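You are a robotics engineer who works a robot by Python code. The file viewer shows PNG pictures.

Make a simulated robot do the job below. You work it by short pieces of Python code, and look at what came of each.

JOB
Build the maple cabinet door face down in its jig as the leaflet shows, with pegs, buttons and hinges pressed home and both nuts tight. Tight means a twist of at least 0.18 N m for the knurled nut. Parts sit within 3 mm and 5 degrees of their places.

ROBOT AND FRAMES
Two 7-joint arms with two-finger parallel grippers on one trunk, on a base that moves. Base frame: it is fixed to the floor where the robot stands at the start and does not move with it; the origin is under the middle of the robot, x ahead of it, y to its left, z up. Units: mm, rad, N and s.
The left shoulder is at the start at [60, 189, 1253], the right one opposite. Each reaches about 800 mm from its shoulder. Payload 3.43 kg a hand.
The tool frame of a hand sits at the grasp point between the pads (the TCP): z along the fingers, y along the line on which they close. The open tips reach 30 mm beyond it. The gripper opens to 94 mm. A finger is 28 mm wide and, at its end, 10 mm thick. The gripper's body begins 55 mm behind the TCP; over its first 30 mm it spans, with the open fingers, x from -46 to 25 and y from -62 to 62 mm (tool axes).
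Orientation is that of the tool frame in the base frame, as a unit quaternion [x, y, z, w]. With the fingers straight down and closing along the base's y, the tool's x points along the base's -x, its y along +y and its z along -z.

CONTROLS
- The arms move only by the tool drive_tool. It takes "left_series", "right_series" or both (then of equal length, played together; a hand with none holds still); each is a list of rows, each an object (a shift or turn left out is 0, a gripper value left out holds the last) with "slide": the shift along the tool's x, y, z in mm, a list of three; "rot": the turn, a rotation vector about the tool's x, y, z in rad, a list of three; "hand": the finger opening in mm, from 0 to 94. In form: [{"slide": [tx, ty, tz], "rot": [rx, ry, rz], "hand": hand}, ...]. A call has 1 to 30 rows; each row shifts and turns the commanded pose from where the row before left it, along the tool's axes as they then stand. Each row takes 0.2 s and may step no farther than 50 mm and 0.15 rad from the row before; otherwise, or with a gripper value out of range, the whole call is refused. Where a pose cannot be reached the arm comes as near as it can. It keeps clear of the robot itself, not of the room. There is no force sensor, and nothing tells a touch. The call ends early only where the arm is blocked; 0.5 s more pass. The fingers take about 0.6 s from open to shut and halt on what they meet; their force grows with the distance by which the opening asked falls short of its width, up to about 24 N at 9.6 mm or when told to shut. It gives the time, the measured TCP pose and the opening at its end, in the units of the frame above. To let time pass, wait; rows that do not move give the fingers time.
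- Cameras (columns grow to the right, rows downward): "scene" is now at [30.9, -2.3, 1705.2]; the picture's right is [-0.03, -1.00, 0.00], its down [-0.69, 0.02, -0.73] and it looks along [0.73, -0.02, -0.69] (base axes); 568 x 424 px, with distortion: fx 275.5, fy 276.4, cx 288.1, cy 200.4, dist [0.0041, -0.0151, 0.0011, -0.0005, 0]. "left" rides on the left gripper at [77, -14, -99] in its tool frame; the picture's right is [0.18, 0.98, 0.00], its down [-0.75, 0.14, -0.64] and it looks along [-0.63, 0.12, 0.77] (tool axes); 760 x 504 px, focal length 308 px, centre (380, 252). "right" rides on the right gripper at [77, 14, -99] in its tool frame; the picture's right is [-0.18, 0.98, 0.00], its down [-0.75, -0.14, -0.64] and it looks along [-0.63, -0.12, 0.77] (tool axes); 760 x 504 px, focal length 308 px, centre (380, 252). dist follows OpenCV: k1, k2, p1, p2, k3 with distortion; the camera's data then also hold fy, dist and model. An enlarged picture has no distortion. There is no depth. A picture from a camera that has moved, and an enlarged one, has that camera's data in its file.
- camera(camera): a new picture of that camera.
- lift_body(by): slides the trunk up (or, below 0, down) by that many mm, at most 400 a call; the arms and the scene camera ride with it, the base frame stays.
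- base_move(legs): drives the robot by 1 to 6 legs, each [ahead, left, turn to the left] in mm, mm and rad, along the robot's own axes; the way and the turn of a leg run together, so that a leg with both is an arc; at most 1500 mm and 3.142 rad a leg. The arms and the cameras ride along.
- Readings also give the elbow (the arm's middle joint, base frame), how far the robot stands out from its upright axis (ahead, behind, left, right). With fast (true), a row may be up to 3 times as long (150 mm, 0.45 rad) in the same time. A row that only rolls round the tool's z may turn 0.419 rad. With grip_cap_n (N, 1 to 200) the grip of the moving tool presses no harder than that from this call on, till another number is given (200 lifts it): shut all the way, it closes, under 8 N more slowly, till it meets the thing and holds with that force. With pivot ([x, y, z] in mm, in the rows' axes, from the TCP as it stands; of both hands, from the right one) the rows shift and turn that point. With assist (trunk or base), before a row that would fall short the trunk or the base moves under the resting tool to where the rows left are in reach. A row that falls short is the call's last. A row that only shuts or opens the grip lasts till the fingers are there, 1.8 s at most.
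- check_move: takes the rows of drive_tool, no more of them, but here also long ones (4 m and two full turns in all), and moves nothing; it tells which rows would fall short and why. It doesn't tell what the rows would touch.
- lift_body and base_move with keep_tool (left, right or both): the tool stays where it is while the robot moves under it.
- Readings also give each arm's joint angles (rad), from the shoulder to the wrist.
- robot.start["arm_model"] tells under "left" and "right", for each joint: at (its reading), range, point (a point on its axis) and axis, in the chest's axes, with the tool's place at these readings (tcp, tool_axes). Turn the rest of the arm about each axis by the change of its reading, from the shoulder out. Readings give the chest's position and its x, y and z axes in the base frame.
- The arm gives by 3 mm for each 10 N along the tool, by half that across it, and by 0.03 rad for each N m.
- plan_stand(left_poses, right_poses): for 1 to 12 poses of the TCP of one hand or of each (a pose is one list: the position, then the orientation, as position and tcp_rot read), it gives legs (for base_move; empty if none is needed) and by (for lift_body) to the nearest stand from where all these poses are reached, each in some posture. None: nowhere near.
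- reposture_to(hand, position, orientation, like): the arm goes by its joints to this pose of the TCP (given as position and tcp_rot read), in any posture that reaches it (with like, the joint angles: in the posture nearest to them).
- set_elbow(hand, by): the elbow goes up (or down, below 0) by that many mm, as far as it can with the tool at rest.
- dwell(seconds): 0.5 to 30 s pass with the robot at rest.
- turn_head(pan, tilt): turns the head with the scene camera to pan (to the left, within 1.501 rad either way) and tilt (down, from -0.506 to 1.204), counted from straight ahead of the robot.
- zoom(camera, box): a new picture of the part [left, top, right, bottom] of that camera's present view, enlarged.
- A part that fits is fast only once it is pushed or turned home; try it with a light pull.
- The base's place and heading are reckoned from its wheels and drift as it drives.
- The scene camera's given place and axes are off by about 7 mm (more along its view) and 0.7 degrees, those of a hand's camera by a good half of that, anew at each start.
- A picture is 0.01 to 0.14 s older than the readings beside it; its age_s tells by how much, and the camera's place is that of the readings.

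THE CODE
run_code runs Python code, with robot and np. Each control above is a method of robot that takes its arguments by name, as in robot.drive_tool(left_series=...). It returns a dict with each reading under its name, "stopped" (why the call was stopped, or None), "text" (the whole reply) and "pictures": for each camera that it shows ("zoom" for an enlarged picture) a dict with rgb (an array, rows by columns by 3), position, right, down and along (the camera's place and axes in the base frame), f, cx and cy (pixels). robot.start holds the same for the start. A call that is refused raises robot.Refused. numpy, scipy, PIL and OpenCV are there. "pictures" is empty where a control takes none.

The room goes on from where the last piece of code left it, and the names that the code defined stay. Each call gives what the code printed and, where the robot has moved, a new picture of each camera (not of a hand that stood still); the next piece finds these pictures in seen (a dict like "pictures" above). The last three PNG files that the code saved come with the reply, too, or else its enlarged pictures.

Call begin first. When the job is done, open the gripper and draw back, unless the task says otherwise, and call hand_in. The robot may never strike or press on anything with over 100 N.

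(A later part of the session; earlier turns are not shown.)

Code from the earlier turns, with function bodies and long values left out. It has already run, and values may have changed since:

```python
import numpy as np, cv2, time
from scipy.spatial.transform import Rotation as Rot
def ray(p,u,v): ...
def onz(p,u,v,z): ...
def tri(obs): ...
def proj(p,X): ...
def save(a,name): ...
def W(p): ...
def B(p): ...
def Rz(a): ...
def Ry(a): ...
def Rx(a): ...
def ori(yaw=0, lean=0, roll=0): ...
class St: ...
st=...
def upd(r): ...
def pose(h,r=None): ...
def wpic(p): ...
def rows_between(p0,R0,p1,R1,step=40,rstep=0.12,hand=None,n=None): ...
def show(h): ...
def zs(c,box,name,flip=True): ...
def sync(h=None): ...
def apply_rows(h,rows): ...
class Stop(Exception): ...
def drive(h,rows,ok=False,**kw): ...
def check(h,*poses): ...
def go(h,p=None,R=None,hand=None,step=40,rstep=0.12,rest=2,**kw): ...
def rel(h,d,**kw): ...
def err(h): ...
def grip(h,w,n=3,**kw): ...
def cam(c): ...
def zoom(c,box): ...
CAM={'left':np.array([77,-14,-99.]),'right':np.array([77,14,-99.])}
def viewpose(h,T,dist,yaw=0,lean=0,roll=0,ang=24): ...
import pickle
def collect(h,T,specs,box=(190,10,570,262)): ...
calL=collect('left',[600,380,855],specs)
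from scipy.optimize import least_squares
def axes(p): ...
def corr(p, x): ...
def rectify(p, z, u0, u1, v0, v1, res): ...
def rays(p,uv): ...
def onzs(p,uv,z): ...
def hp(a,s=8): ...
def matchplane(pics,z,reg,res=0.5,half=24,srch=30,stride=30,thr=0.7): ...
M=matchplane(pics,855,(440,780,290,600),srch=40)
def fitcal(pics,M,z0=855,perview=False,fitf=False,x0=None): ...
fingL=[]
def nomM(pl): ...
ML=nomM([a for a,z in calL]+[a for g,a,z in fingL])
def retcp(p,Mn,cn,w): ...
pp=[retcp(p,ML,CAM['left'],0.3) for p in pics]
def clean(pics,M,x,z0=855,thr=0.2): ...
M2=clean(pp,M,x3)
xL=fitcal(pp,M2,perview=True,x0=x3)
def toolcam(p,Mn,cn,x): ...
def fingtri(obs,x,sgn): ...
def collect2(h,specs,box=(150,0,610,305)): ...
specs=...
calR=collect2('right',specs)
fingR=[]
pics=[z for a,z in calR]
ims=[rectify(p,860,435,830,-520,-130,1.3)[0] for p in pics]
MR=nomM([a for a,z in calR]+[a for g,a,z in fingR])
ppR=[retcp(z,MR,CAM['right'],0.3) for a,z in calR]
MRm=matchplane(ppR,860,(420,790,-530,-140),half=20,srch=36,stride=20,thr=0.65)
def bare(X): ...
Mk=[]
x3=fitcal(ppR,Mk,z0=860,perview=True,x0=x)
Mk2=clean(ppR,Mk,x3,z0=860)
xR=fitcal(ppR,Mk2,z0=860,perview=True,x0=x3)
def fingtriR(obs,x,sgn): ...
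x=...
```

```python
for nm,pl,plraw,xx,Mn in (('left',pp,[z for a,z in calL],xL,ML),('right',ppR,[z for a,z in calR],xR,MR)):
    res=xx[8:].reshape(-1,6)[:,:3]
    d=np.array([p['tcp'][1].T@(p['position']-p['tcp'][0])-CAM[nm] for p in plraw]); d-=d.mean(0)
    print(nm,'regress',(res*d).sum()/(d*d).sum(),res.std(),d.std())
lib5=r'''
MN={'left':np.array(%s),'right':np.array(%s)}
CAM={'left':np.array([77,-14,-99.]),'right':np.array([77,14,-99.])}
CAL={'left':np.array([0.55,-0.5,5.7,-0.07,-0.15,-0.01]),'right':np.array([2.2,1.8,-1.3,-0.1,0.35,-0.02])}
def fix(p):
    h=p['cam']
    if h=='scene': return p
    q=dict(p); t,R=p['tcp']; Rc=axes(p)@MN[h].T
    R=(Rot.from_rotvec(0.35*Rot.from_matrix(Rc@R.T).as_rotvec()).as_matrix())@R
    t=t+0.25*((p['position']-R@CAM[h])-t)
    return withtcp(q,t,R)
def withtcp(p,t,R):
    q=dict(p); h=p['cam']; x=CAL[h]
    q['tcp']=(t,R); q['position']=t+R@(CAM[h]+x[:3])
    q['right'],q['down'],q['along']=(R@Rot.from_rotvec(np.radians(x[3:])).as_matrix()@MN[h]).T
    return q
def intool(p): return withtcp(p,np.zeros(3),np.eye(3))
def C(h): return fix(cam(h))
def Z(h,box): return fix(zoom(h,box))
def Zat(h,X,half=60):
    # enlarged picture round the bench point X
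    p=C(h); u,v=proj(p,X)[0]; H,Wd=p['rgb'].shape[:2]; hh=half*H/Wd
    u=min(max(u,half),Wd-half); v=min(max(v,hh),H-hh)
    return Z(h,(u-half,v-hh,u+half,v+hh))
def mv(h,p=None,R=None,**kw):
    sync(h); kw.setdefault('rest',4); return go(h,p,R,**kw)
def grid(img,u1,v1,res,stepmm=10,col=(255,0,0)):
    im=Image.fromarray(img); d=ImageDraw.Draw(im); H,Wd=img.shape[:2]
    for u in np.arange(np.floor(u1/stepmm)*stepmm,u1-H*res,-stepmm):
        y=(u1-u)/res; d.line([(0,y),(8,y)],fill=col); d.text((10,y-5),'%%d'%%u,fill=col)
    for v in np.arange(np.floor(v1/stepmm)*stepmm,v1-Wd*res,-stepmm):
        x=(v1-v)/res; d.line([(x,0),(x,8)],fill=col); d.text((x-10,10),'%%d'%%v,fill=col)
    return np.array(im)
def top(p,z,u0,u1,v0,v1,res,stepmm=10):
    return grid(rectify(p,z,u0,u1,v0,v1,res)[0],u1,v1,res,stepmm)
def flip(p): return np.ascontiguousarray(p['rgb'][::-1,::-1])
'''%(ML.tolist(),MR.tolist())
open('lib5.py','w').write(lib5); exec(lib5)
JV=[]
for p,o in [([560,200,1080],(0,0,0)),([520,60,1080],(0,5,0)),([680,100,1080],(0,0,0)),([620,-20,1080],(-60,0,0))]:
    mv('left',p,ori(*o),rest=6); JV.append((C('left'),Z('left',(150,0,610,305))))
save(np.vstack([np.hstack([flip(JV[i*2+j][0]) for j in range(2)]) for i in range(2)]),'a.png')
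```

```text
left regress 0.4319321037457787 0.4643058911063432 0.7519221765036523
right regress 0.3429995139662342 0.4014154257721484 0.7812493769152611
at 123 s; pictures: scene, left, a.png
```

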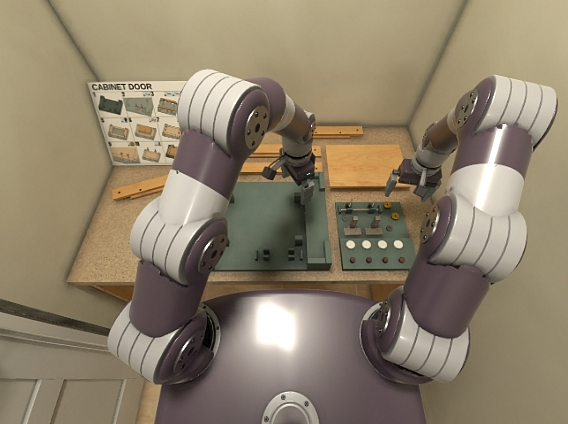

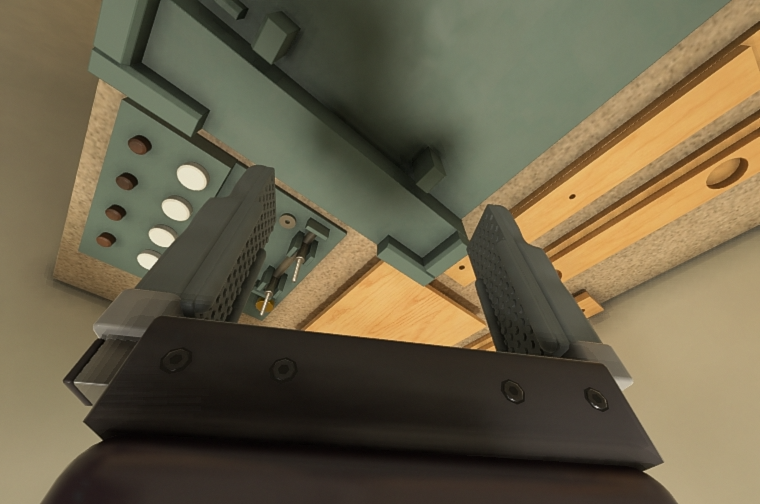

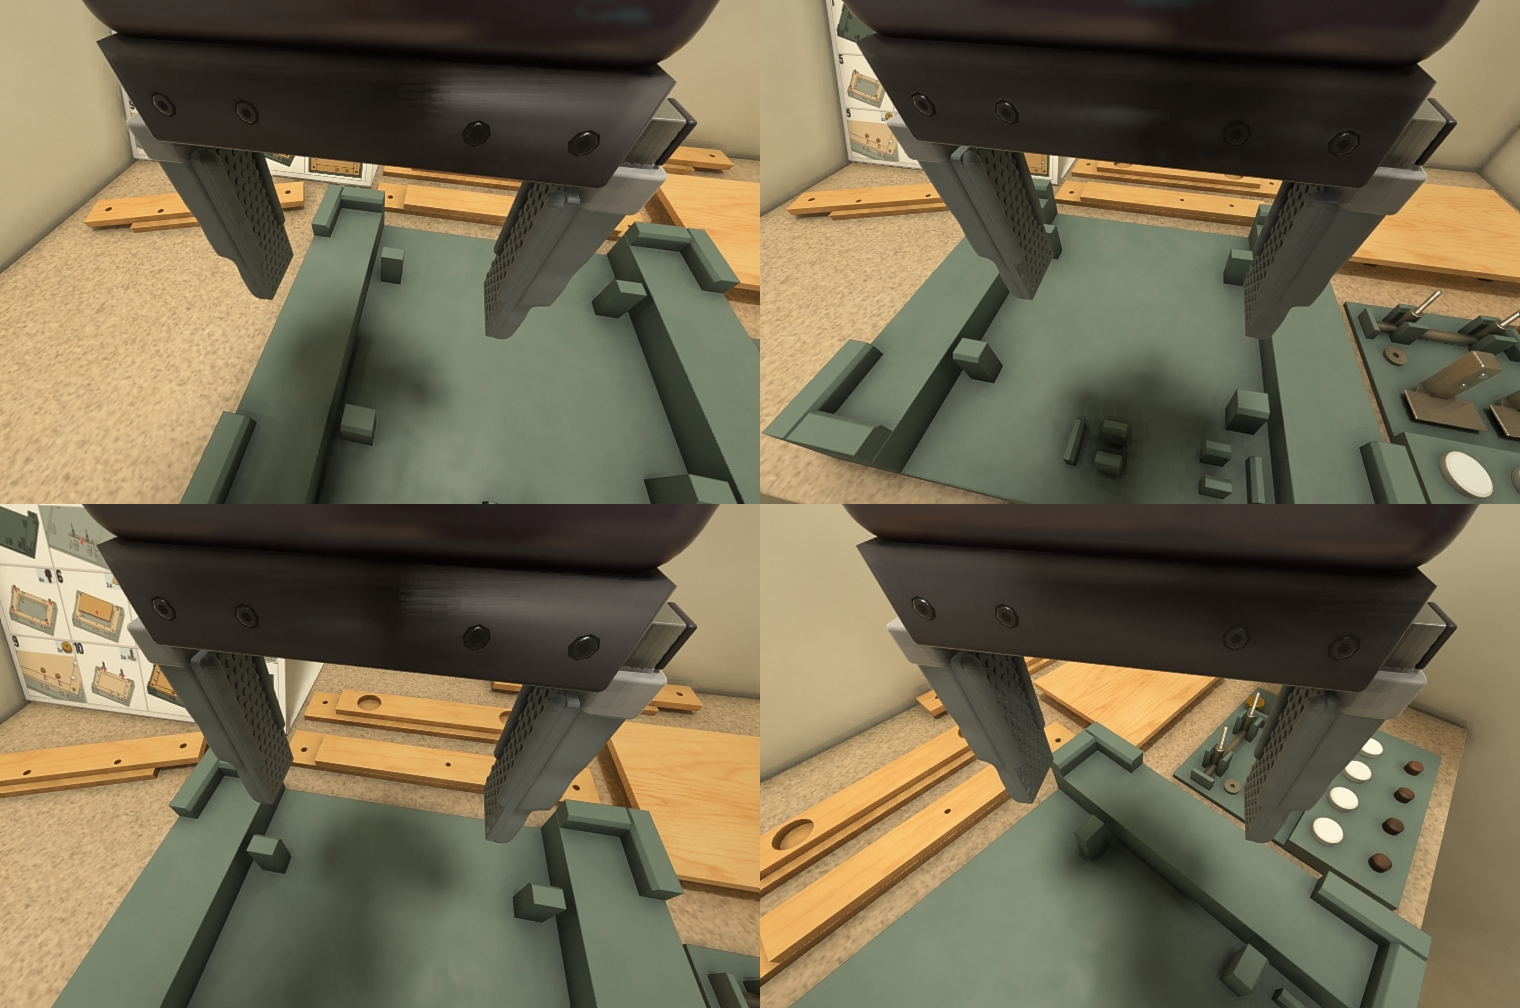

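```python
lib5=lib5.replace('t=t+0.25*','t=t+0.45*'); open('lib5.py','w').write(lib5); exec(lib5)
mv('left',[500,0,1050],ori(0,0),rest=6); c1=Zat('left',[515,-10,890],170)
mv('left',[520,40,1050],ori(-80,0),rest=6); c2=Zat('left',[515,-10,890],170)
save(c1['rgb'],'a.png'); save(c2['rgb'],'b.png')
```

```text
at 129 s; pictures: scene, left, a.png, b.png
```

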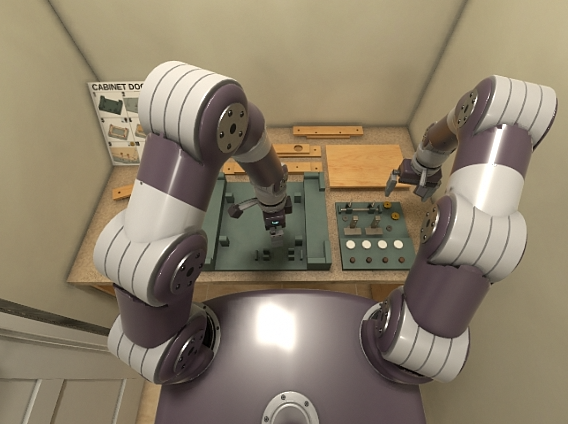

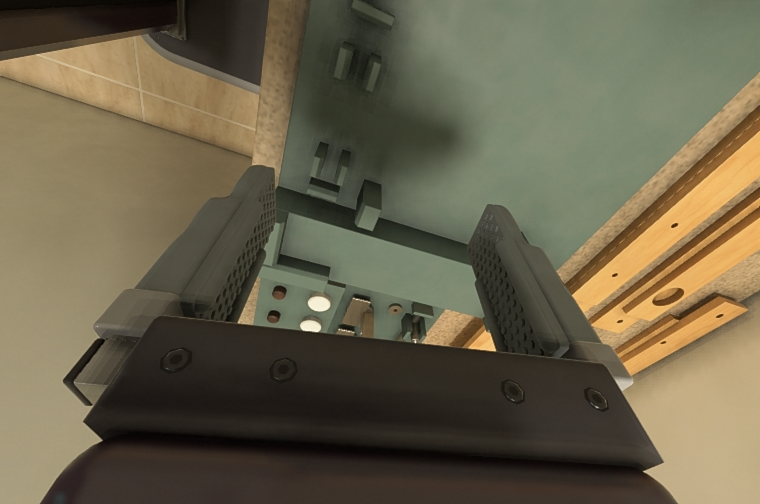

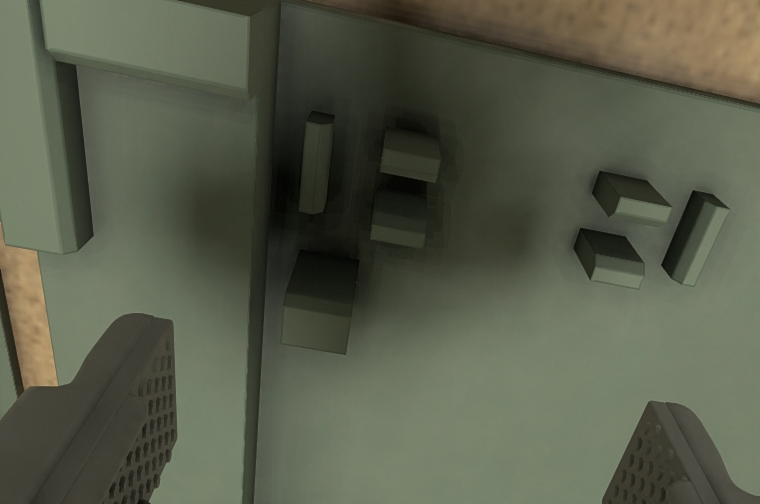

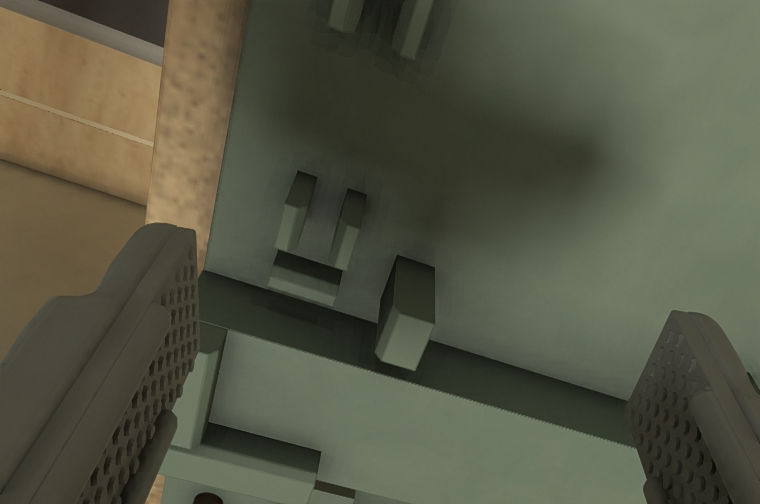

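```python
for n,a,b in [('post --',(284,307),(375,356)),('post -+',(352,316),(395,311)),('post ++',(346,354),(433,322)),('post +-',(281,344),(415,371)),('post foot -+',(359,260),(398,255)),('floor corner',(281,2),(205,270)),('stop inner corner',(77,65),(207,424)),('stop end foot',(92,236),(320,452))]:
    print(n,*tri([(c1,*a),(c2,*b)]))
```

```text
post -- [525.46 -38.51 922.09] [2.27, 2.27]
post -+ [525.62 -16.14 921.33] [1.34, 1.34]
post ++ [540.81 -16.33 920.15] [1.24, 1.24]
post +- [541.39 -39.42 921.07] [0.63, 0.63]
post foot -+ [524.77 -16.87 874.23] [0.56, 0.56]
floor corner [448.77 -52.56 874.58] [0.49, 0.49]
stop inner corner [ 468.35 -100.36  918.15] [1.7, 1.7]
stop end foot [ 518.13 -103.13  913.71] [0.92, 0.92]
at 129 s; pictures: none, as the robot has not moved
```

```python
save(np.hstack([top(c1,873,440,560,-70,70,0.2),top(c2,873,440,560,-70,70,0.2)]),'a.png')
save(np.hstack([top(JV[k][0],913,430,800,-150,310,0.7,20) for k in (0,2)]),'b.png')
save(np.hstack([top(JV[k][0],913,430,800,-150,310,0.7,20) for k in (1,3)]),'c.png')
```

```text
at 129 s; pictures: a.png, b.png, c.png
```

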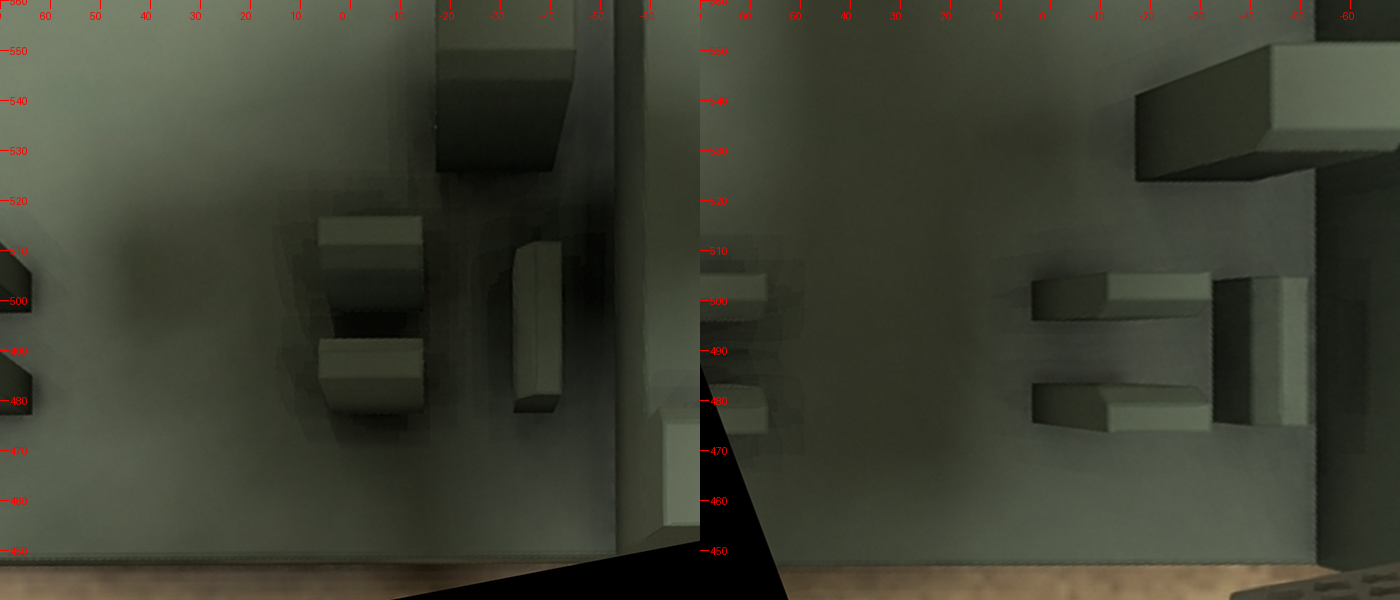

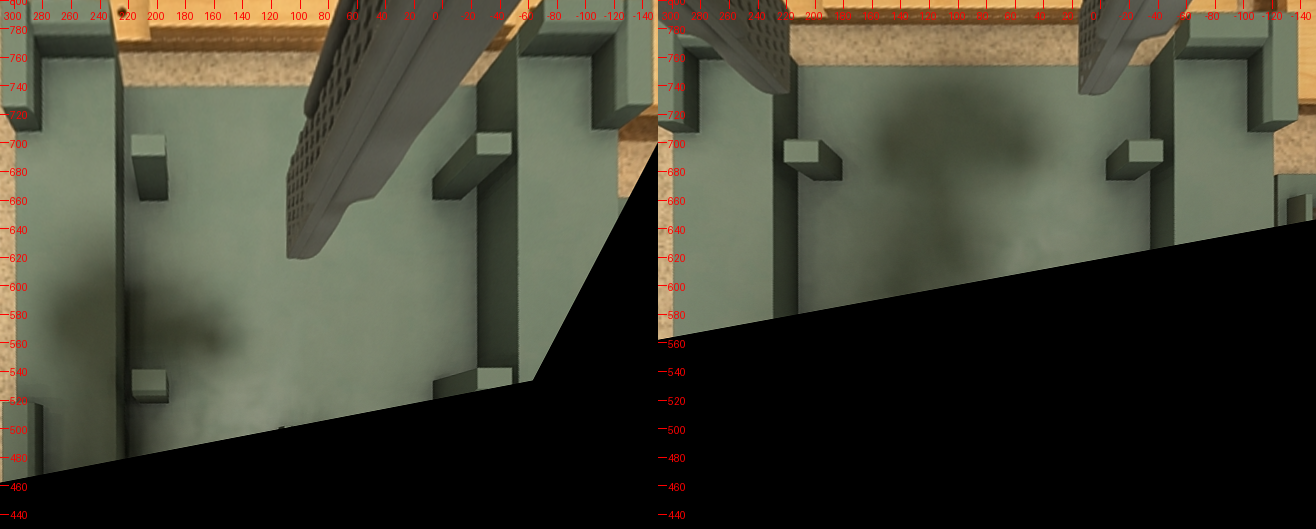

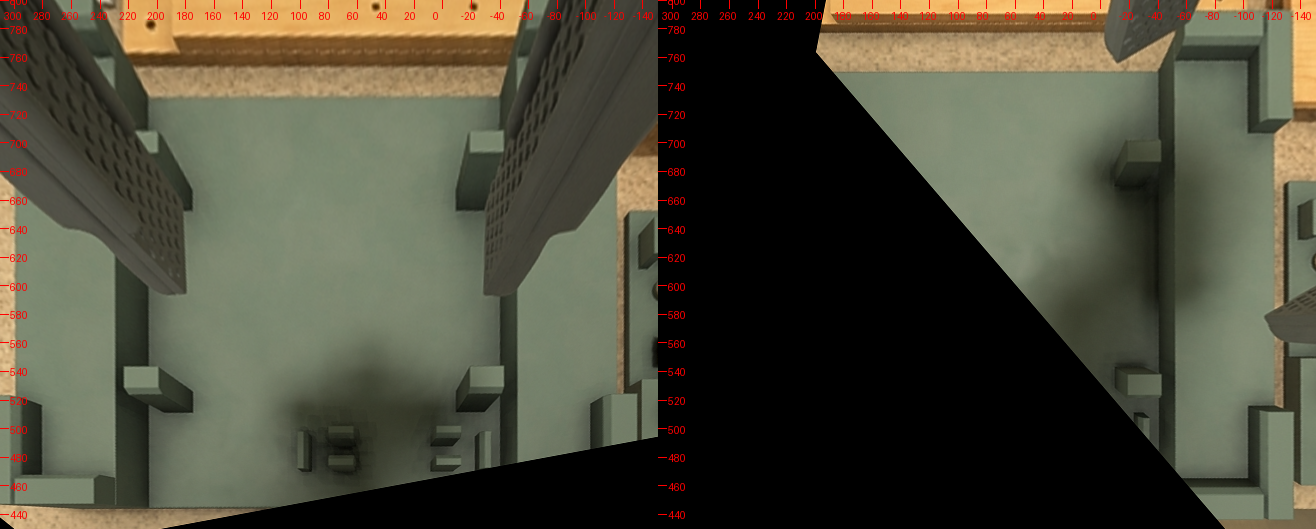

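```python
lib6=r'''
from scipy.ndimage import map_coordinates, gaussian_filter1d
def samp(p,X):
    uv=proj(p,X.reshape(-1,3)); a=p['rgb'].astype(np.float32); H,Wd=a.shape[:2]
    ok=(uv[:,0]>0)&(uv[:,0]<Wd-1)&(uv[:,1]>0)&(uv[:,1]<H-1)
    o=np.stack([map_coordinates(a[...,c],[uv[:,1],uv[:,0]],order=1,mode='nearest') for c in range(3)],-1)
    return np.log(o+8).reshape(X.shape[:-1]+(3,)), ok.reshape(X.shape[:-1])
def edge(p,A,Bb,w=3,sign=0,res=0.05,sig=0.3):
    # offset (left of A->B, level) of the strongest edge near the level segment A-B
    A=np.array(A,float);Bb=np.array(Bb,float); d=(Bb-A)/np.linalg.norm(Bb-A); n=np.array([-d[1],d[0],0])
    s=np.arange(-w-1,w+1+1e-6,res); t=np.linspace(0,1,40)
    X=A+t[:,None,None]*(Bb-A)+s[None,:,None]*n
    v,ok=samp(p,X); k=ok.all(1)
    if k.sum()<8: return None
    g=gaussian_filter1d(np.median(v[k],0),sig/res,axis=0,order=1)/res
    m=np.linalg.norm(g,axis=1) if sign==0 else sign*g.sum(1)/1.7
    m[np.abs(s)>w]=0; i=np.argmax(m)
    return (A+Bb)/2+n*s[i], m[i], n
def edge3(pics,A,Bb,w=3,sign=0,verbose=True):
    rows=[];rhs=[];out=[]
    for p in pics:
        e=edge(p,A,Bb,w,sign)
        if e is None: continue
        X,m,n=e; k=((X-p['position'])@n)/(X[2]-p['position'][2])
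        rows.append([1,-k]); rhs.append(X@n); out.append((round(X@n,2),round(k,2),round(float(m),2)))
    s=np.linalg.lstsq(np.array(rows),np.array(rhs),rcond=None)[0]
    if verbose: print('n',n[:2],'coord %.2f z %.2f'%(s[0],A[2]+s[1]),[tuple(float(x) for x in o) for o in out])
    return s[0],A[2]+s[1]
def circle(p,c,r,w=2.0,sign=0,res=0.05,sig=0.2,arc=(0,360),fixr=False,it=3,dbg=False):
    # level circle near centre c with radius about r; sign +1: brighter outside
    c=np.array(c,float); a=np.radians(np.linspace(arc[0],arc[1],72,endpoint=False)); D=np.stack([np.cos(a),np.sin(a),0*a],1)
    for k in range(it):
        s=np.arange(max(0.2,r-w-0.6),r+w+0.6,res)
        X=c+D[:,None,:]*s[None,:,None]; v,ok=samp(p,X)
        g=gaussian_filter1d(v,sig/res,axis=1,order=1,mode='nearest')/res
        m=np.linalg.norm(g,axis=2) if sign==0 else sign*g.sum(2)/1.7
        m[:,np.abs(s-r)>w]=0; i=m.argmax(1); good=ok.all(1)&(m.max(1)>0.25*np.median(m.max(1)))
        if good.sum()<10: return None
        P=(c+D*s[i][:,None])[good,:2]
        f=lambda x:np.linalg.norm(P-x[:2],axis=1)-(r if fixr else x[2])
        so=least_squares(f,[c[0],c[1],r],loss='cauchy',f_scale=0.15)
        c=np.array([so.x[0],so.x[1],c[2]]); r=r if fixr else so.x[2]; w=max(0.6,w*0.6)
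    return c,r,float(np.median(np.abs(so.fun)))
def circle3(pics,c,r,w=2.0,sign=0,verbose=True,**kw):
    c=np.array(c,float)
    for it in range(2):
        A=[];b=[];out=[]
        for p in pics:
            e=circle(p,c,r,w,sign,**kw)
            if e is None or e[2]>0.2: continue
            X=e[0]; k=(X[:2]-p['position'][:2])/(X[2]-p['position'][2])
            A+=[[1,0,-k[0]],[0,1,-k[1]]]; b+=list(X[:2]); out.append(e)
        if len(out)<2:
            print('too few'); return None
        A=np.array(A);b=np.array(b)
        s=least_squares(lambda x:A@x-b,[c[0],c[1],0],loss='soft_l1',f_scale=0.3); c=np.array([s.x[0],s.x[1],c[2]+s.x[2]]); r=np.median([e[1] for e in out])
    if verbose: print('centre',c,'dia %.2f'%(2*r),'n',len(out),'res %.2f'%np.sqrt(np.mean(s.fun**2)))
    return c,r
def mark(p,pts,col=(255,0,0),img=None,r=3):
    im=np.array(p['rgb'] if img is None else img).copy()
    for u,v in proj(p,pts): cv2.drawMarker(im,(int(round(u)),int(round(v))),col,cv2.MARKER_CROSS,2*r+1,1)
    return im
def ring(c,r,n=24):
    a=np.linspace(0,2*np.pi,n,endpoint=False); return np.array(c,float)+r*np.stack([np.cos(a),np.sin(a),0*a],1)
'''
open('lib6.py','w').write(lib6); exec(lib6)
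allv=[a for a,z in JV]+[c1,c2]
print('right ledge inner top'); edge3([JV[0][0],JV[2][0],JV[3][0],c1,c2],[560,-52,913],[660,-52,913],3)
print('right ledge outer top'); edge3([JV[0][0],JV[1][0],JV[2][0],JV[3][0]],[560,-122,913],[690,-122,913],3)
print('left ledge inner top'); edge3([JV[0][0],JV[1][0],JV[2][0]],[560,229,913],[660,229,913],3)
print('left ledge outer top'); edge3([JV[0][0],JV[1][0],JV[2][0]]+[withtcp(a,*a['tcp']) for a,z in calL[:3]],[560,299,913],[690,299,913],3)
print('floor back edge'); edge3([a for a,z in JV],[777,20,873],[777,160,873],4)
print('floor front edge'); edge3([JV[1][0],c1,c2],[447,-30,873],[447,60,873],2)
print('floor/right ledge'); edge3([JV[0][0],JV[2][0],JV[3][0],c1,c2],[560,-53,873],[660,-53,873],3)
```

```text
right ledge inner top
n [-0.  1.] coord -51.69 z 912.42 [(-52.1, 0.9, 0.79), (-51.0, 0.53, 0.95), (-51.35, 0.36, 0.31), (-52.1, 0.15, 0.93), (-50.35, 0.72, 0.95)]
right ledge outer top
n [-0.  1.] coord -120.66 z 914.10 [(-122.1, 1.17, 0.26), (-121.65, 0.66, 0.09), (-121.0, 0.8, 1.36), (-121.45, 0.62, 0.08)]
left ledge inner top
n [-0.  1.] coord 229.07 z 913.74 [(229.15, -0.19, 0.49), (229.5, -0.73, 0.64), (229.65, -0.55, 0.94)]
left ledge outer top
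n [-0.  1.] coord 298.66 z 914.32 [(299.45, -0.46, 0.36), (299.8, -1.01, 0.28), (299.85, -0.82, 0.39), (298.5, 0.23, 0.85), (297.8, 0.26, 0.9), (298.65, 0.24, 0.63)]
floor back edge
n [-1.  0.] coord -775.00 z 877.72 [(-779.95, 0.99, 0.15), (-780.55, 1.19, 0.13), (-778.35, 0.59, 0.3), (-777.45, 0.68, 0.24)]
floor front edge
n [-1.  0.] coord -446.83 z 872.58 [(-446.8, 0.08, 0.47), (-446.9, -0.16, 0.63)]
floor/right ledge
n [-0.  1.] coord -51.60 z 876.52 [(-55.35, 0.79, 1.01), (-52.9, 0.47, 1.14), (-52.7, 0.31, 0.32), (-52.5, 0.13, 1.09), (-52.75, 0.63, 1.36)]
at 129 s; pictures: none, as the robot has not moved
```

```python
RV=[corr(p,xR[:6]+xR[8+6*k:14+6*k]) for k,p in enumerate(ppR)]
save(np.hstack([top(RV[k],880,440,720,-420,-150,0.45,10) for k in (10,5)]),'a.png')
save(np.vstack([flip(RV[k]) for k in (2,4)]),'b.png')
```

```text
at 129 s; pictures: a.png, b.png
```

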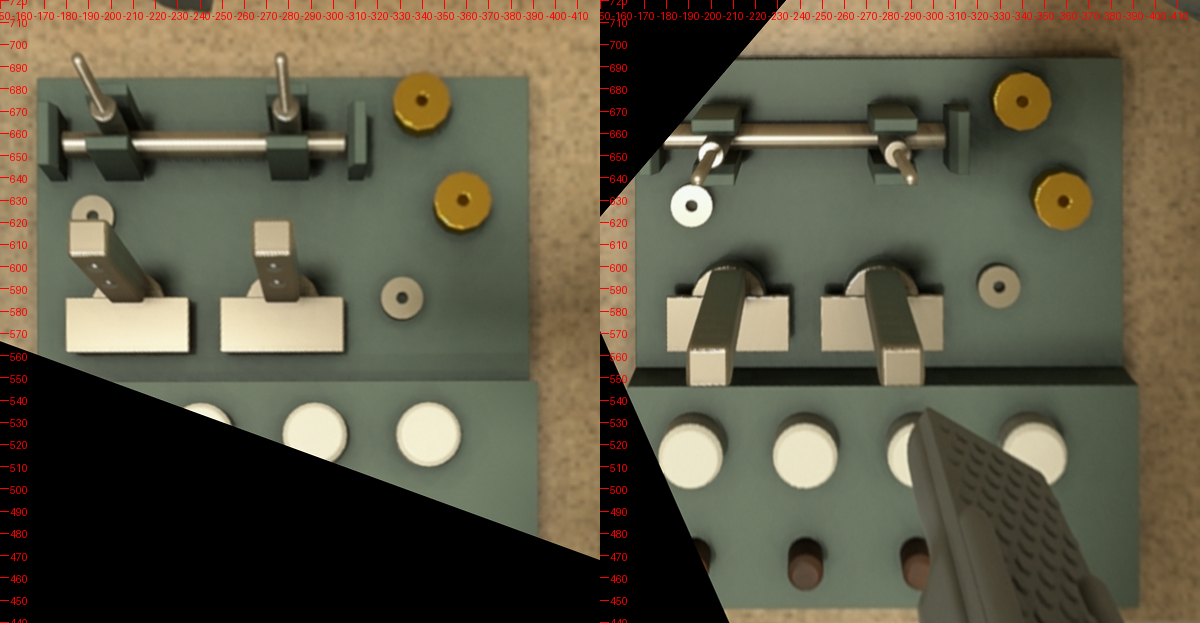

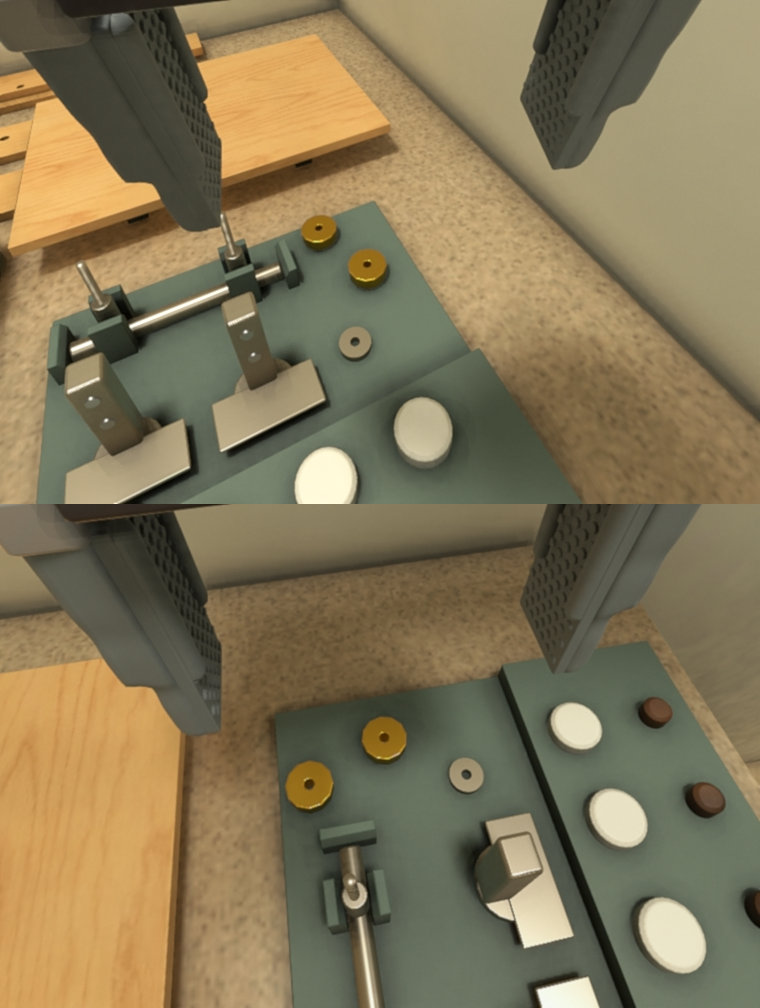

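```python
print('nut1 hole'); circle3(RV,[674.5,-340,880],2.5,1.5,sign=1)
print('nut2 hole'); circle3(RV,[629.5,-358.5,880],2.5,1.5,sign=1)
print('nut1 top'); circle3(RV,[674.5,-340,880],12.3,1.5,sign=-1)
print('nut2 top'); circle3(RV,[629.5,-358.5,880],12.3,1.5,sign=-1)
print('w1 hole'); circle3(RV,[589,-332,871],2.7,1.5,sign=1)
print('w1 top'); circle3(RV,[589,-332,871],9.5,1.5,sign=-1)
print('w2 top'); circle3(RV,[626,-191,871],9.5,2,sign=-1)
print('button4'); circle3(RV,[521,-341,889],13.5,3,sign=-1)
print('button3'); circle3(RV,[521,-291,889],13.5,3,sign=-1)
print('post r'); circle3(RV,[657,-280,907],5,3,sign=-1)
print('post l'); circle3(RV,[657,-202,907],5,3,sign=-1)
print('tray far edge'); edge3(RV,[690,-320,868],[690,-375,868],3)
print('tray right edge'); edge3(RV,[570,-388,868],[660,-388,868],3)
print('rack right edge'); edge3(RV,[500,-392,880],[540,-392,880],3)
print('rack far edge'); edge3(RV,[548,-320,880],[548,-380,880],3)
print('panel near edge top'); edge3(RV,[757,-300,890],[757,-400,890],6)
```

```text
nut1 hole
centre [ 674.62 -339.5   880.86] dia 4.81 n 12 res 0.09
nut2 hole
centre [ 629.81 -358.04  880.79] dia 4.94 n 12 res 0.08
nut1 top
centre [ 674.65 -339.6   880.06] dia 25.77 n 12 res 0.27
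nut2 top
centre [ 629.78 -358.09  880.57] dia 25.75 n 10 res 0.11
w1 hole
centre [ 588.03 -331.38  873.57] dia 4.91 n 12 res 0.05
w1 top
centre [ 588.01 -331.34  873.55] dia 19.36 n 12 res 0.05
w2 top
centre [ 625.3  -189.64  873.62] dia 19.53 n 6 res 0.12
button4
centre [ 523.38 -341.45  890.67] dia 28.25 n 11 res 0.06
button3
centre [ 523.21 -291.73  890.54] dia 28.21 n 10 res 0.10
post r
centre [ 658.04 -279.98  905.84] dia 11.28 n 11 res 0.12
post l
centre [ 657.85 -203.47  905.75] dia 10.78 n 7 res 0.16
tray far edge
n [1. 0.] coord 692.57 z 867.90 [(692.6, -0.64, 0.27), (692.8, -0.39, 0.16), (692.25, -0.93, 0.24), (692.75, -0.4, 0.3), (692.75, -0.13, 0.28), (692.25, 0.13, 0.58), (692.4, -0.18, 0.14), (692.55, -0.56, 0.27), (692.65, -0.63, 0.26), (692.25, -0.81, 0.24), (692.5, -0.57, 0.22), (692.55, -0.52, 0.32)]
tray right edge
n [-0.  1.] coord -390.69 z 868.47 [(-390.95, 0.22, 0.15), (-390.95, 0.34, 0.2), (-390.95, 0.36, 0.24), (-390.95, 0.47, 0.15), (-390.95, 0.51, 0.12), (-390.95, 0.5, 0.16), (-390.95, 0.71, 0.29), (-390.95, 0.59, 0.27), (-390.65, 0.14, 0.24), (-390.95, 0.39, 0.37), (-390.95, 0.25, 0.18), (-390.35, 0.29, 0.15)]
rack right edge
n [-0.  1.] coord -391.48 z 882.34 [(-391.7, 0.23, 0.49), (-392.1, 0.36, 0.19), (-394.95, 0.39, 0.16), (-392.45, 0.49, 0.21), (-392.6, 0.54, 0.14), (-392.35, 0.52, 0.12), (-393.1, 0.75, 0.28), (-392.7, 0.62, 0.29), (-391.65, 0.14, 1.22), (-391.5, 0.26, 0.15), (-391.95, 0.31, 0.2)]
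rack far edge
n [1. 0.] coord 548.34 z 882.08 [(548.5, -0.16, 0.47), (548.15, 0.12, 1.79), (549.3, -0.46, 0.19), (548.25, 0.1, 1.65), (547.5, 0.38, 1.32), (547.05, 0.64, 1.02), (547.6, 0.33, 1.01), (548.55, -0.07, 1.1), (548.55, -0.16, 0.58), (549.2, -0.32, 1.45), (548.7, -0.2, 0.45), (548.25, 0.02, 1.77)]
panel near edge top
n [1. 0.] coord 757.96 z 890.37 [(762.75, -0.96, 0.02), (760.05, -0.67, 0.02), (751.05, -1.22, 0.23), (759.55, -0.67, 0.03), (756.6, -0.38, 0.04), (753.65, -0.08, 0.03), (757.3, -0.44, 0.03), (761.55, -0.86, 0.02), (762.95, -0.93, 0.02), (751.05, -1.1, 0.04), (760.95, -0.8, 0.01), (761.4, -0.84, 0.02)]
at 129 s; pictures: none, as the robot has not moved
```

```python
lib7=r'''
def locate(p,refs,z,reg,res=0.4,half=24,srch=14,stride=20,thr=0.6,verbose=False,it=2,mask=None):
    # refine the hand's pose for picture p by matching a level textured plane against reference pictures
    Rr=[rectify(r,z,*reg,res) for r in refs]; G=[hp(r[0]) for r in Rr]
    val=lambda uv,p:(uv[...,0]>1)&(uv[...,0]<p['rgb'].shape[1]-2)&(uv[...,1]>1)&(uv[...,1]<p['rgb'].shape[0]-2)
    V=[val(r[1],q) for r,q in zip(Rr,refs)]
    t0,R0=p['tcp']; q=p
    for k in range(it):
        im,uv=rectify(q,z,*reg,res); g=hp(im); v=val(uv,q); H,Wd=g.shape; b=half+srch; A=[];Bb=[]
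        for Gi,Vi in zip(G,V):
          for y in range(b,H-b,stride):
            for x in range(b,Wd-b,stride):
                if not Vi[y-half:y+half+1,x-half:x+half+1].all() or not v[y-half:y+half+1,x-half:x+half+1].all(): continue
                if mask is not None and not mask(reg[1]-y*res,reg[3]-x*res): continue
                t=Gi[y-half:y+half+1,x-half:x+half+1]
                c=cv2.matchTemplate(g[y-b:y+b+1,x-b:x+b+1],t,cv2.TM_CCOEFF_NORMED)
                _,m,_,(a0,a1)=cv2.minMaxLoc(c)
                if m<thr or min(a0,a1)<1 or max(a0,a1)>2*srch-1: continue
                cx=c[a1,a0-1]-2*m+c[a1,a0+1]; cy=c[a1-1,a0]-2*m+c[a1+1,a0]
                if max(cx,cy)>-0.02: continue
                dx=0.5*(c[a1,a0-1]-c[a1,a0+1])/cx; dy=0.5*(c[a1-1,a0]-c[a1+1,a0])/cy
                A.append([reg[1]-y*res,reg[3]-x*res,z]); Bb.append([reg[1]-(y+a1-srch+dy)*res,reg[3]-(x+a0-srch+dx)*res,z])
        if len(A)<8: print('locate: too few',len(A)); return None
        A=np.array(A); uvm=proj(q,Bb)
        mk=lambda x:withtcp(p,t0+x[:3],Rot.from_rotvec(np.radians(x[3:])).as_matrix()@R0)
        f=lambda x:np.concatenate([(onzs(mk(x),uvm,z)-A)[:,:2].ravel(),x[:3]*0.01,x[3:]*0.1])
        s=least_squares(f,np.zeros(6),loss='soft_l1',f_scale=0.2); s=least_squares(f,s.x,loss='cauchy',f_scale=0.08); q=mk(s.x)
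    if verbose: print('locate n',len(A),'med %.3f'%np.median(np.abs(s.fun)),'corr',s.x)
    return q
'''
open('lib7.py','w').write(lib7); exec(lib7)
LV=[corr(p,xL[:6]+xL[8+6*k:14+6*k]) for k,p in enumerate(pp)]
mv('left',[560,200,1080],ori(0,0),rest=0); mv('left',[580,380,1040],ori(0,0),rest=2)
def truepose():
    q=locate(Z('left',(190,10,570,262)),[LV[11]],860.34,(500,720,310,500)); return q['tcp']
def log(tag):
    t,R=truepose(); pc,Rc=st.cmd['left']; pm,Rm=pose('left')
    print(tag,'true-cmd',t-pc,np.degrees(Rot.from_matrix(R@Rc.T).as_rotvec()),'read-true',pm-t,np.degrees(Rot.from_matrix(Rm@R.T).as_rotvec()))
log('arrive')
for k in range(2): drive('left',[{}]*4); log('rest')
for d in ([1,0,0],[1,0,0],[-0.5,0,0],[-0.5,0,0],[0,1,0],[0,-0.5,0],[0,0,-5],[0,0,-10],[0,0,1]):
    rel('left',d,rest=3); log(str(d))
```

```text
arrive true-cmd [-2.23 -1.83  1.7 ] [ 0.1  -0.12 -0.02] read-true [ 0.7  -0.27  0.3 ] [-0.01 -0.02 -0.04]
rest true-cmd [-1.99 -1.34  1.49] [ 0.15 -0.15 -0.01] read-true [0.08 0.55 0.81] [ 0.04 -0.11 -0.04]
rest true-cmd [-2.   -1.34  1.49] [ 0.14 -0.15 -0.01] read-true [0.   0.59 0.81] [ 0.04 -0.12 -0.04]
[1, 0, 0] true-cmd [-0.95 -1.23  1.67] [ 0.15 -0.16 -0.01] read-true [ 0.2  -0.36  0.43] [ 0.03 -0.1  -0.04]
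[1, 0, 0] true-cmd [-0.37 -1.47  1.4 ] [ 0.14 -0.16 -0.01] read-true [-0.04  0.04  0.5 ] [ 0.04 -0.11 -0.04]
[-0.5, 0, 0] true-cmd [ 0.17 -1.48  1.39] [ 0.15 -0.16 -0.01] read-true [-0.09  0.04  0.51] [ 0.04 -0.11 -0.04]
[-0.5, 0, 0] true-cmd [ 0.79 -0.76  1.61] [ 0.14 -0.15 -0.01] read-true [-0.64  0.44  0.19] [ 0.04 -0.11 -0.04]
[0, 1, 0] true-cmd [ 0.88 -0.65  2.77] [ 0.15 -0.15 -0.01] read-true [-0.51 -0.96  0.03] [ 0.04 -0.11 -0.04]
[0, -0.5, 0] true-cmd [ 0.95 -1.01  2.9 ] [ 0.15 -0.16 -0.01] read-true [ 0.93 -0.02  0.1 ] [ 0.04 -0.11 -0.04]
[0, 0, -5] true-cmd [ 0.74 -0.99  2.62] [ 0.14 -0.14 -0.01] read-true [-0.77 -1.47 -0.12] [ 0.04 -0.13 -0.04]
[0, 0, -10] true-cmd [ 2.2  -0.86  1.83] [ 0.16 -0.17 -0.01] read-true [ 0.49 -0.57 -0.73] [ 0.03 -0.09 -0.04]
[0, 0, 1] true-cmd [ 1.61 -0.54  2.52] [ 0.15 -0.15 -0.01] read-true [ 0.28 -1.02 -1.42] [ 0.04 -0.12 -0.04]
at 144 s; pictures: scene, left, 225_zoom.png, 227_zoom.png, 229_zoom.png
```

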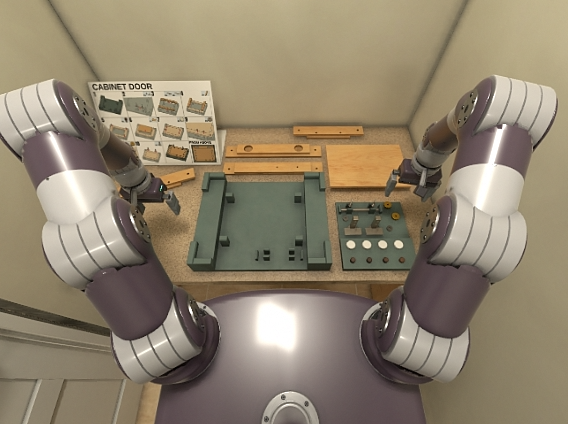

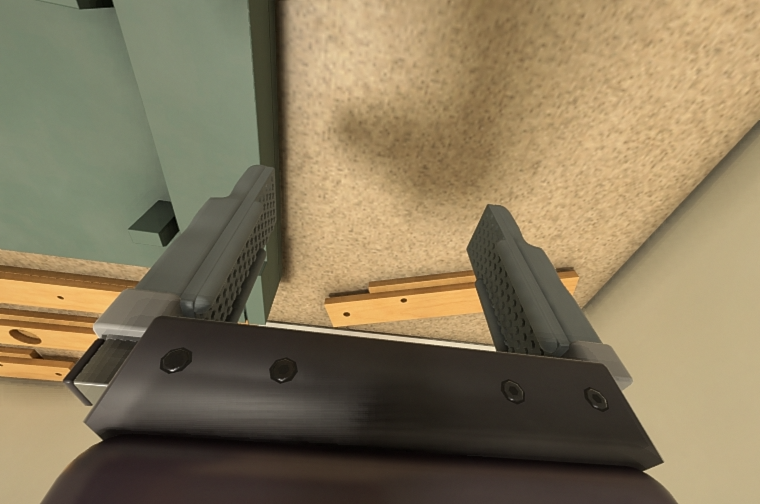

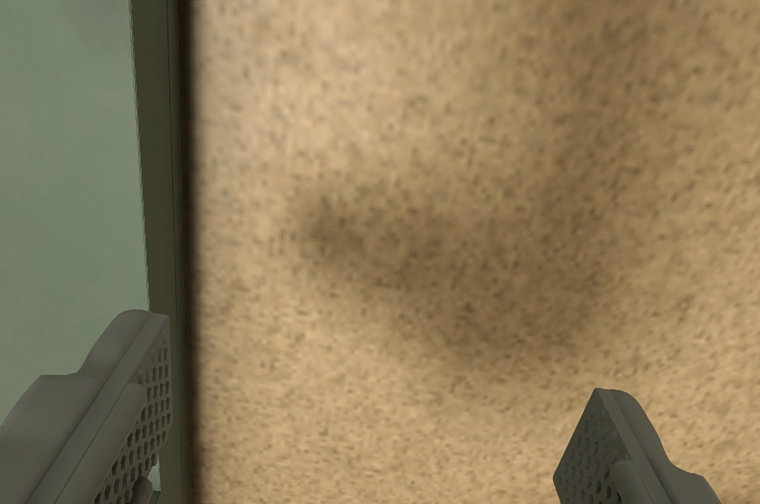

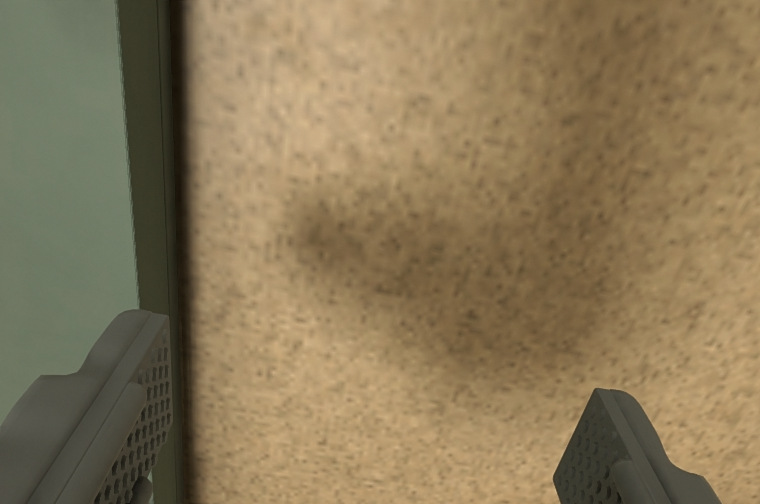

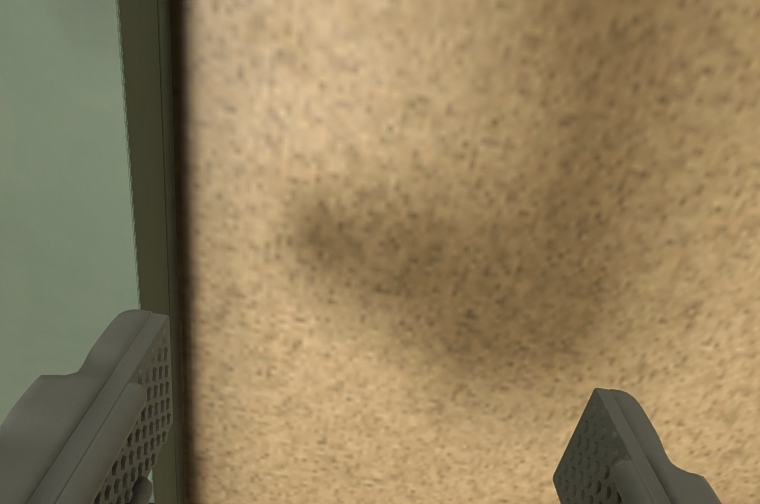

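```python
def series(tag,fn,n=8):
    E=[]
    for k in range(n):
        fn(k); t,R=truepose(); E.append(t-st.cmd['left'][0])
    E=np.array(E); print(tag,'\n',E.T,'\n step std',np.diff(E,axis=0).std(0))
s=lambda k:1 if k%2 else -1
series('tiny 0.05',lambda k:drive('left',[{'slide':[0,0,0.05*s(k)]}]+[{}]*3))
series('3mm one row',lambda k:drive('left',[{'slide':[0,0,3*s(k)]}]+[{}]*3))
series('3mm one row no rest',lambda k:drive('left',[{'slide':[0,0,3*s(k)]}]))
series('3mm ten rows',lambda k:drive('left',[{'slide':[0,0,.3*s(k)]}]*10+[{}]*3))
save(np.zeros((8,8,3),np.uint8),'a.png')
```

```text
tiny 0.05 
 [[ 1.59  1.59  1.59  0.67 -0.26 -0.19 -0.1  -0.11]
 [-0.57 -0.57 -0.57 -0.42 -1.26 -1.1  -0.99 -0.99]
 [ 2.46  2.51  2.47  2.65  2.72  3.    3.04  3.09]] 
 step std [0.44 0.33 0.1 ]
3mm one row 
 [[-0.02  0.15  0.43  0.57  1.7   0.67  0.83  0.86]
 [-0.85 -0.53 -0.23  0.05  0.22  0.33 -0.49 -0.36]
 [ 2.2   2.42  2.12  1.73  1.88  2.04  1.14  1.85]] 
 step std [0.58 0.37 0.48]
3mm one row no rest 
 [[ 0.89  1.13  1.1   1.06  1.09  1.15  0.99  1.24]
 [-1.2  -1.48 -1.32 -2.1  -2.09 -2.03 -1.97 -1.75]
 [ 1.72  1.61  1.91  2.15  2.36  2.48  2.64  3.41]] 
 step std [0.14 0.32 0.24]
3mm ten rows 
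 [[ 1.27  1.01  0.26  1.06  1.17  0.34  0.45  0.81]
 [-2.66 -1.91 -1.38 -1.33 -1.8  -1.5  -1.24 -1.6 ]
 [ 1.82  2.6   2.04  2.28  2.52  3.32  2.59  2.26]] 
 step std [0.54 0.41 0.57]
at 185 s; pictures: scene, a.png
```

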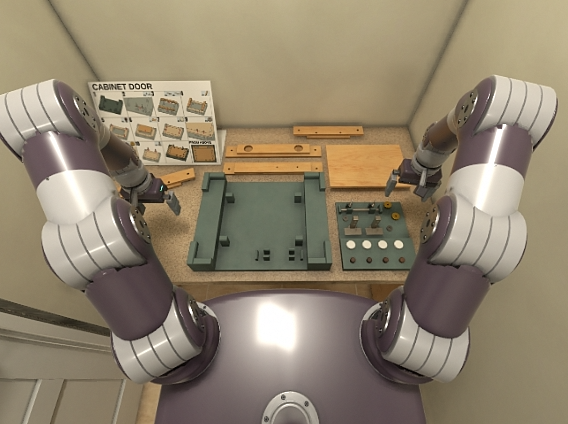

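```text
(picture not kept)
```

```python
def settle(h,p,R=None,tol=0.5,n=4):
    # closed loop on the readings, in free air
    p=np.array(p,float); R=st.cmd[h][1] if R is None else R
    for k in range(n):
        t,Rm=C(h)['tcp']; e=p-t; dr=Rot.from_matrix(Rm.T@R).as_rotvec()
        if np.abs(e).max()<tol and np.linalg.norm(dr)<np.radians(0.25): break
        drive(h,[{'slide':[float(x) for x in Rm.T@e],'rot':[float(x) for x in (dr if np.linalg.norm(dr)>np.radians(0.15) else 0*dr)]},{}])
    st.cmd[h]=(p,R); t,Rm=C(h)['tcp']; return t-p
def at(h,p,R=None,tol=0.5,**kw):
    R=st.cmd[h][1] if R is None else R
    mv(h,p,R,rest=2,**kw); return settle(h,p,R,tol)
mv('left',[520,360,1100],ori(0,0),rest=0)
mv('right',[658,-241.7,1040],ori(-90,0),hand=36,rest=0)
print(at('right',[658,-241.7,960],ori(-90,0))); show('right')
h1=Zat('right',[658,-241.7,890],150); 
save(mark(h1,[[658,-280,905.8],[658,-203.5,905.8],[658,-241.7,880.8]]),'a.png')
```

```text
[1.08 1.   0.14]
right p [ 658.74 -240.88  960.1 ] yaw/lean/roll [-90.    -0.07   0.09] gap 35.4 q [0.122, 0.869, 0.281, 1.532, 0.0, 0.457, 1.445] elb [ 509. -223. 1393.] t 192.6
at 193 s; pictures: scene, right, left, a.png
```

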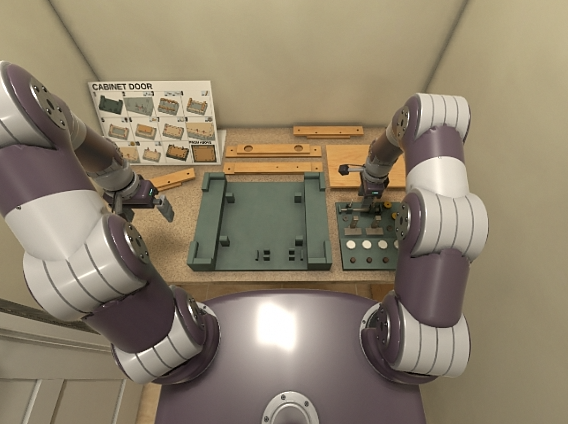

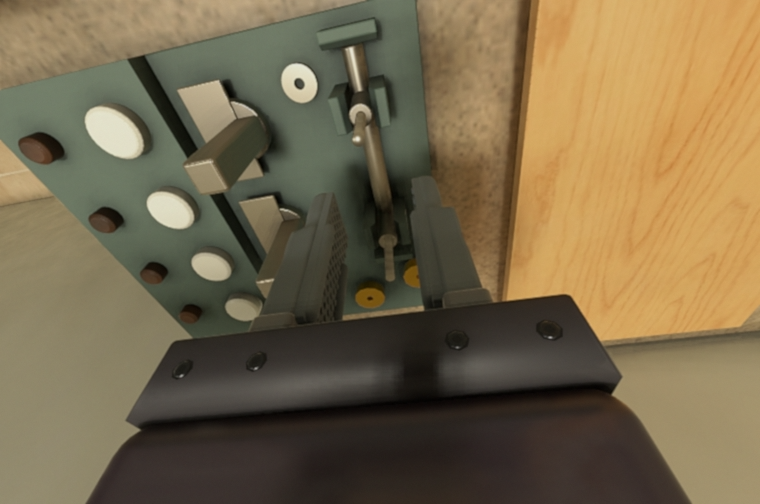

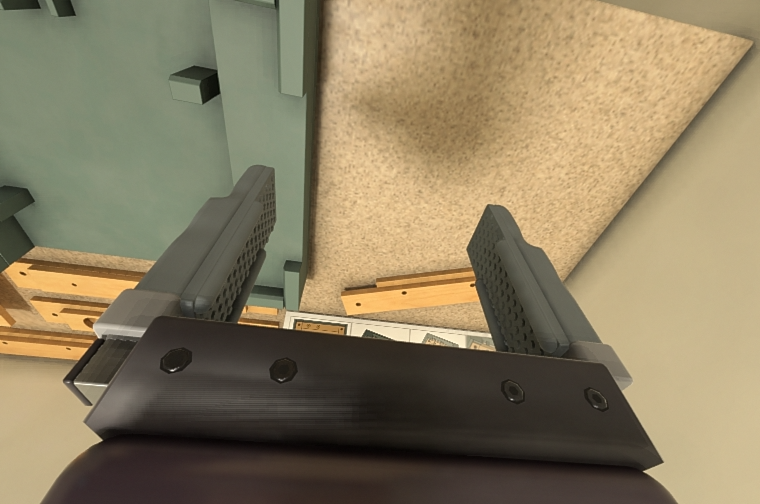

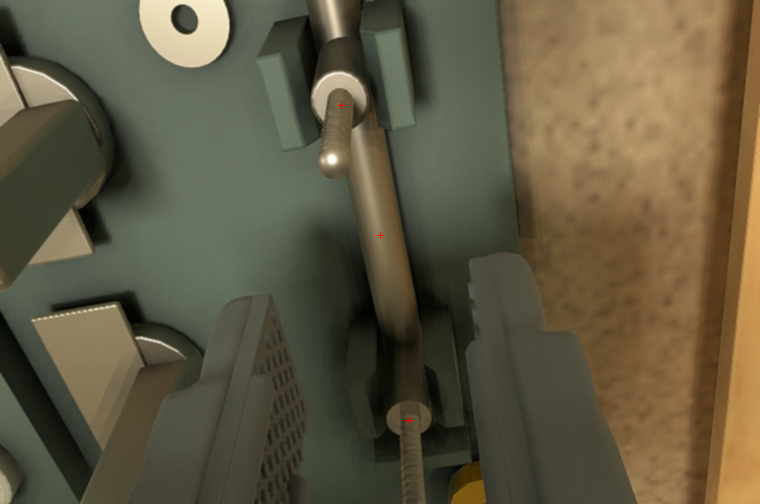

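```python
for z in (930,935,940,945): print(onz(h1,333,160,z))
print(at('right',[658,-241.7,910],ori(-90,0)))
rel('right',[0,0,-10],rest=1); show('right')
r=grip('right',0,n=2); show('right')
rel('right',[0,0,30],step=10); rel('right',[0,0,60]); show('right')
h2=Z('right',(230,20,530,330*0.66+20)); save(h2['rgb'],'a.png')
```

```text
[ 657.39 -205.23  930.  ]
[ 658.05 -203.56  935.  ]
[ 658.72 -201.88  940.  ]
[ 659.38 -200.2   945.  ]
[-0.28 -0.26 -0.31]
right p [ 656.9  -241.26  899.1 ] yaw/lean/roll [-90.    -0.07   0.09] gap 35.4 q [0.124, 1.019, 0.311, 1.435, 0.0, 0.375, 1.443] elb [ 526. -224. 1343.] t 195.3
right p [ 656.62 -240.84  899.5 ] yaw/lean/roll [-90.     0.12   0.23] gap 10.5 q [0.124, 1.016, 0.312, 1.438, 0.0, 0.37, 1.445] elb [ 523. -226. 1343.] t 196.5
right p [ 656.18 -241.75  990.1 ] yaw/lean/roll [-90.  -0.   0.] gap 10.5 q [0.126, 0.78, 0.283, 1.576, 0.0, 0.503, 1.442] elb [ 492. -223. 1416.] t 198.7
at 199 s; pictures: scene, right, a.png
```

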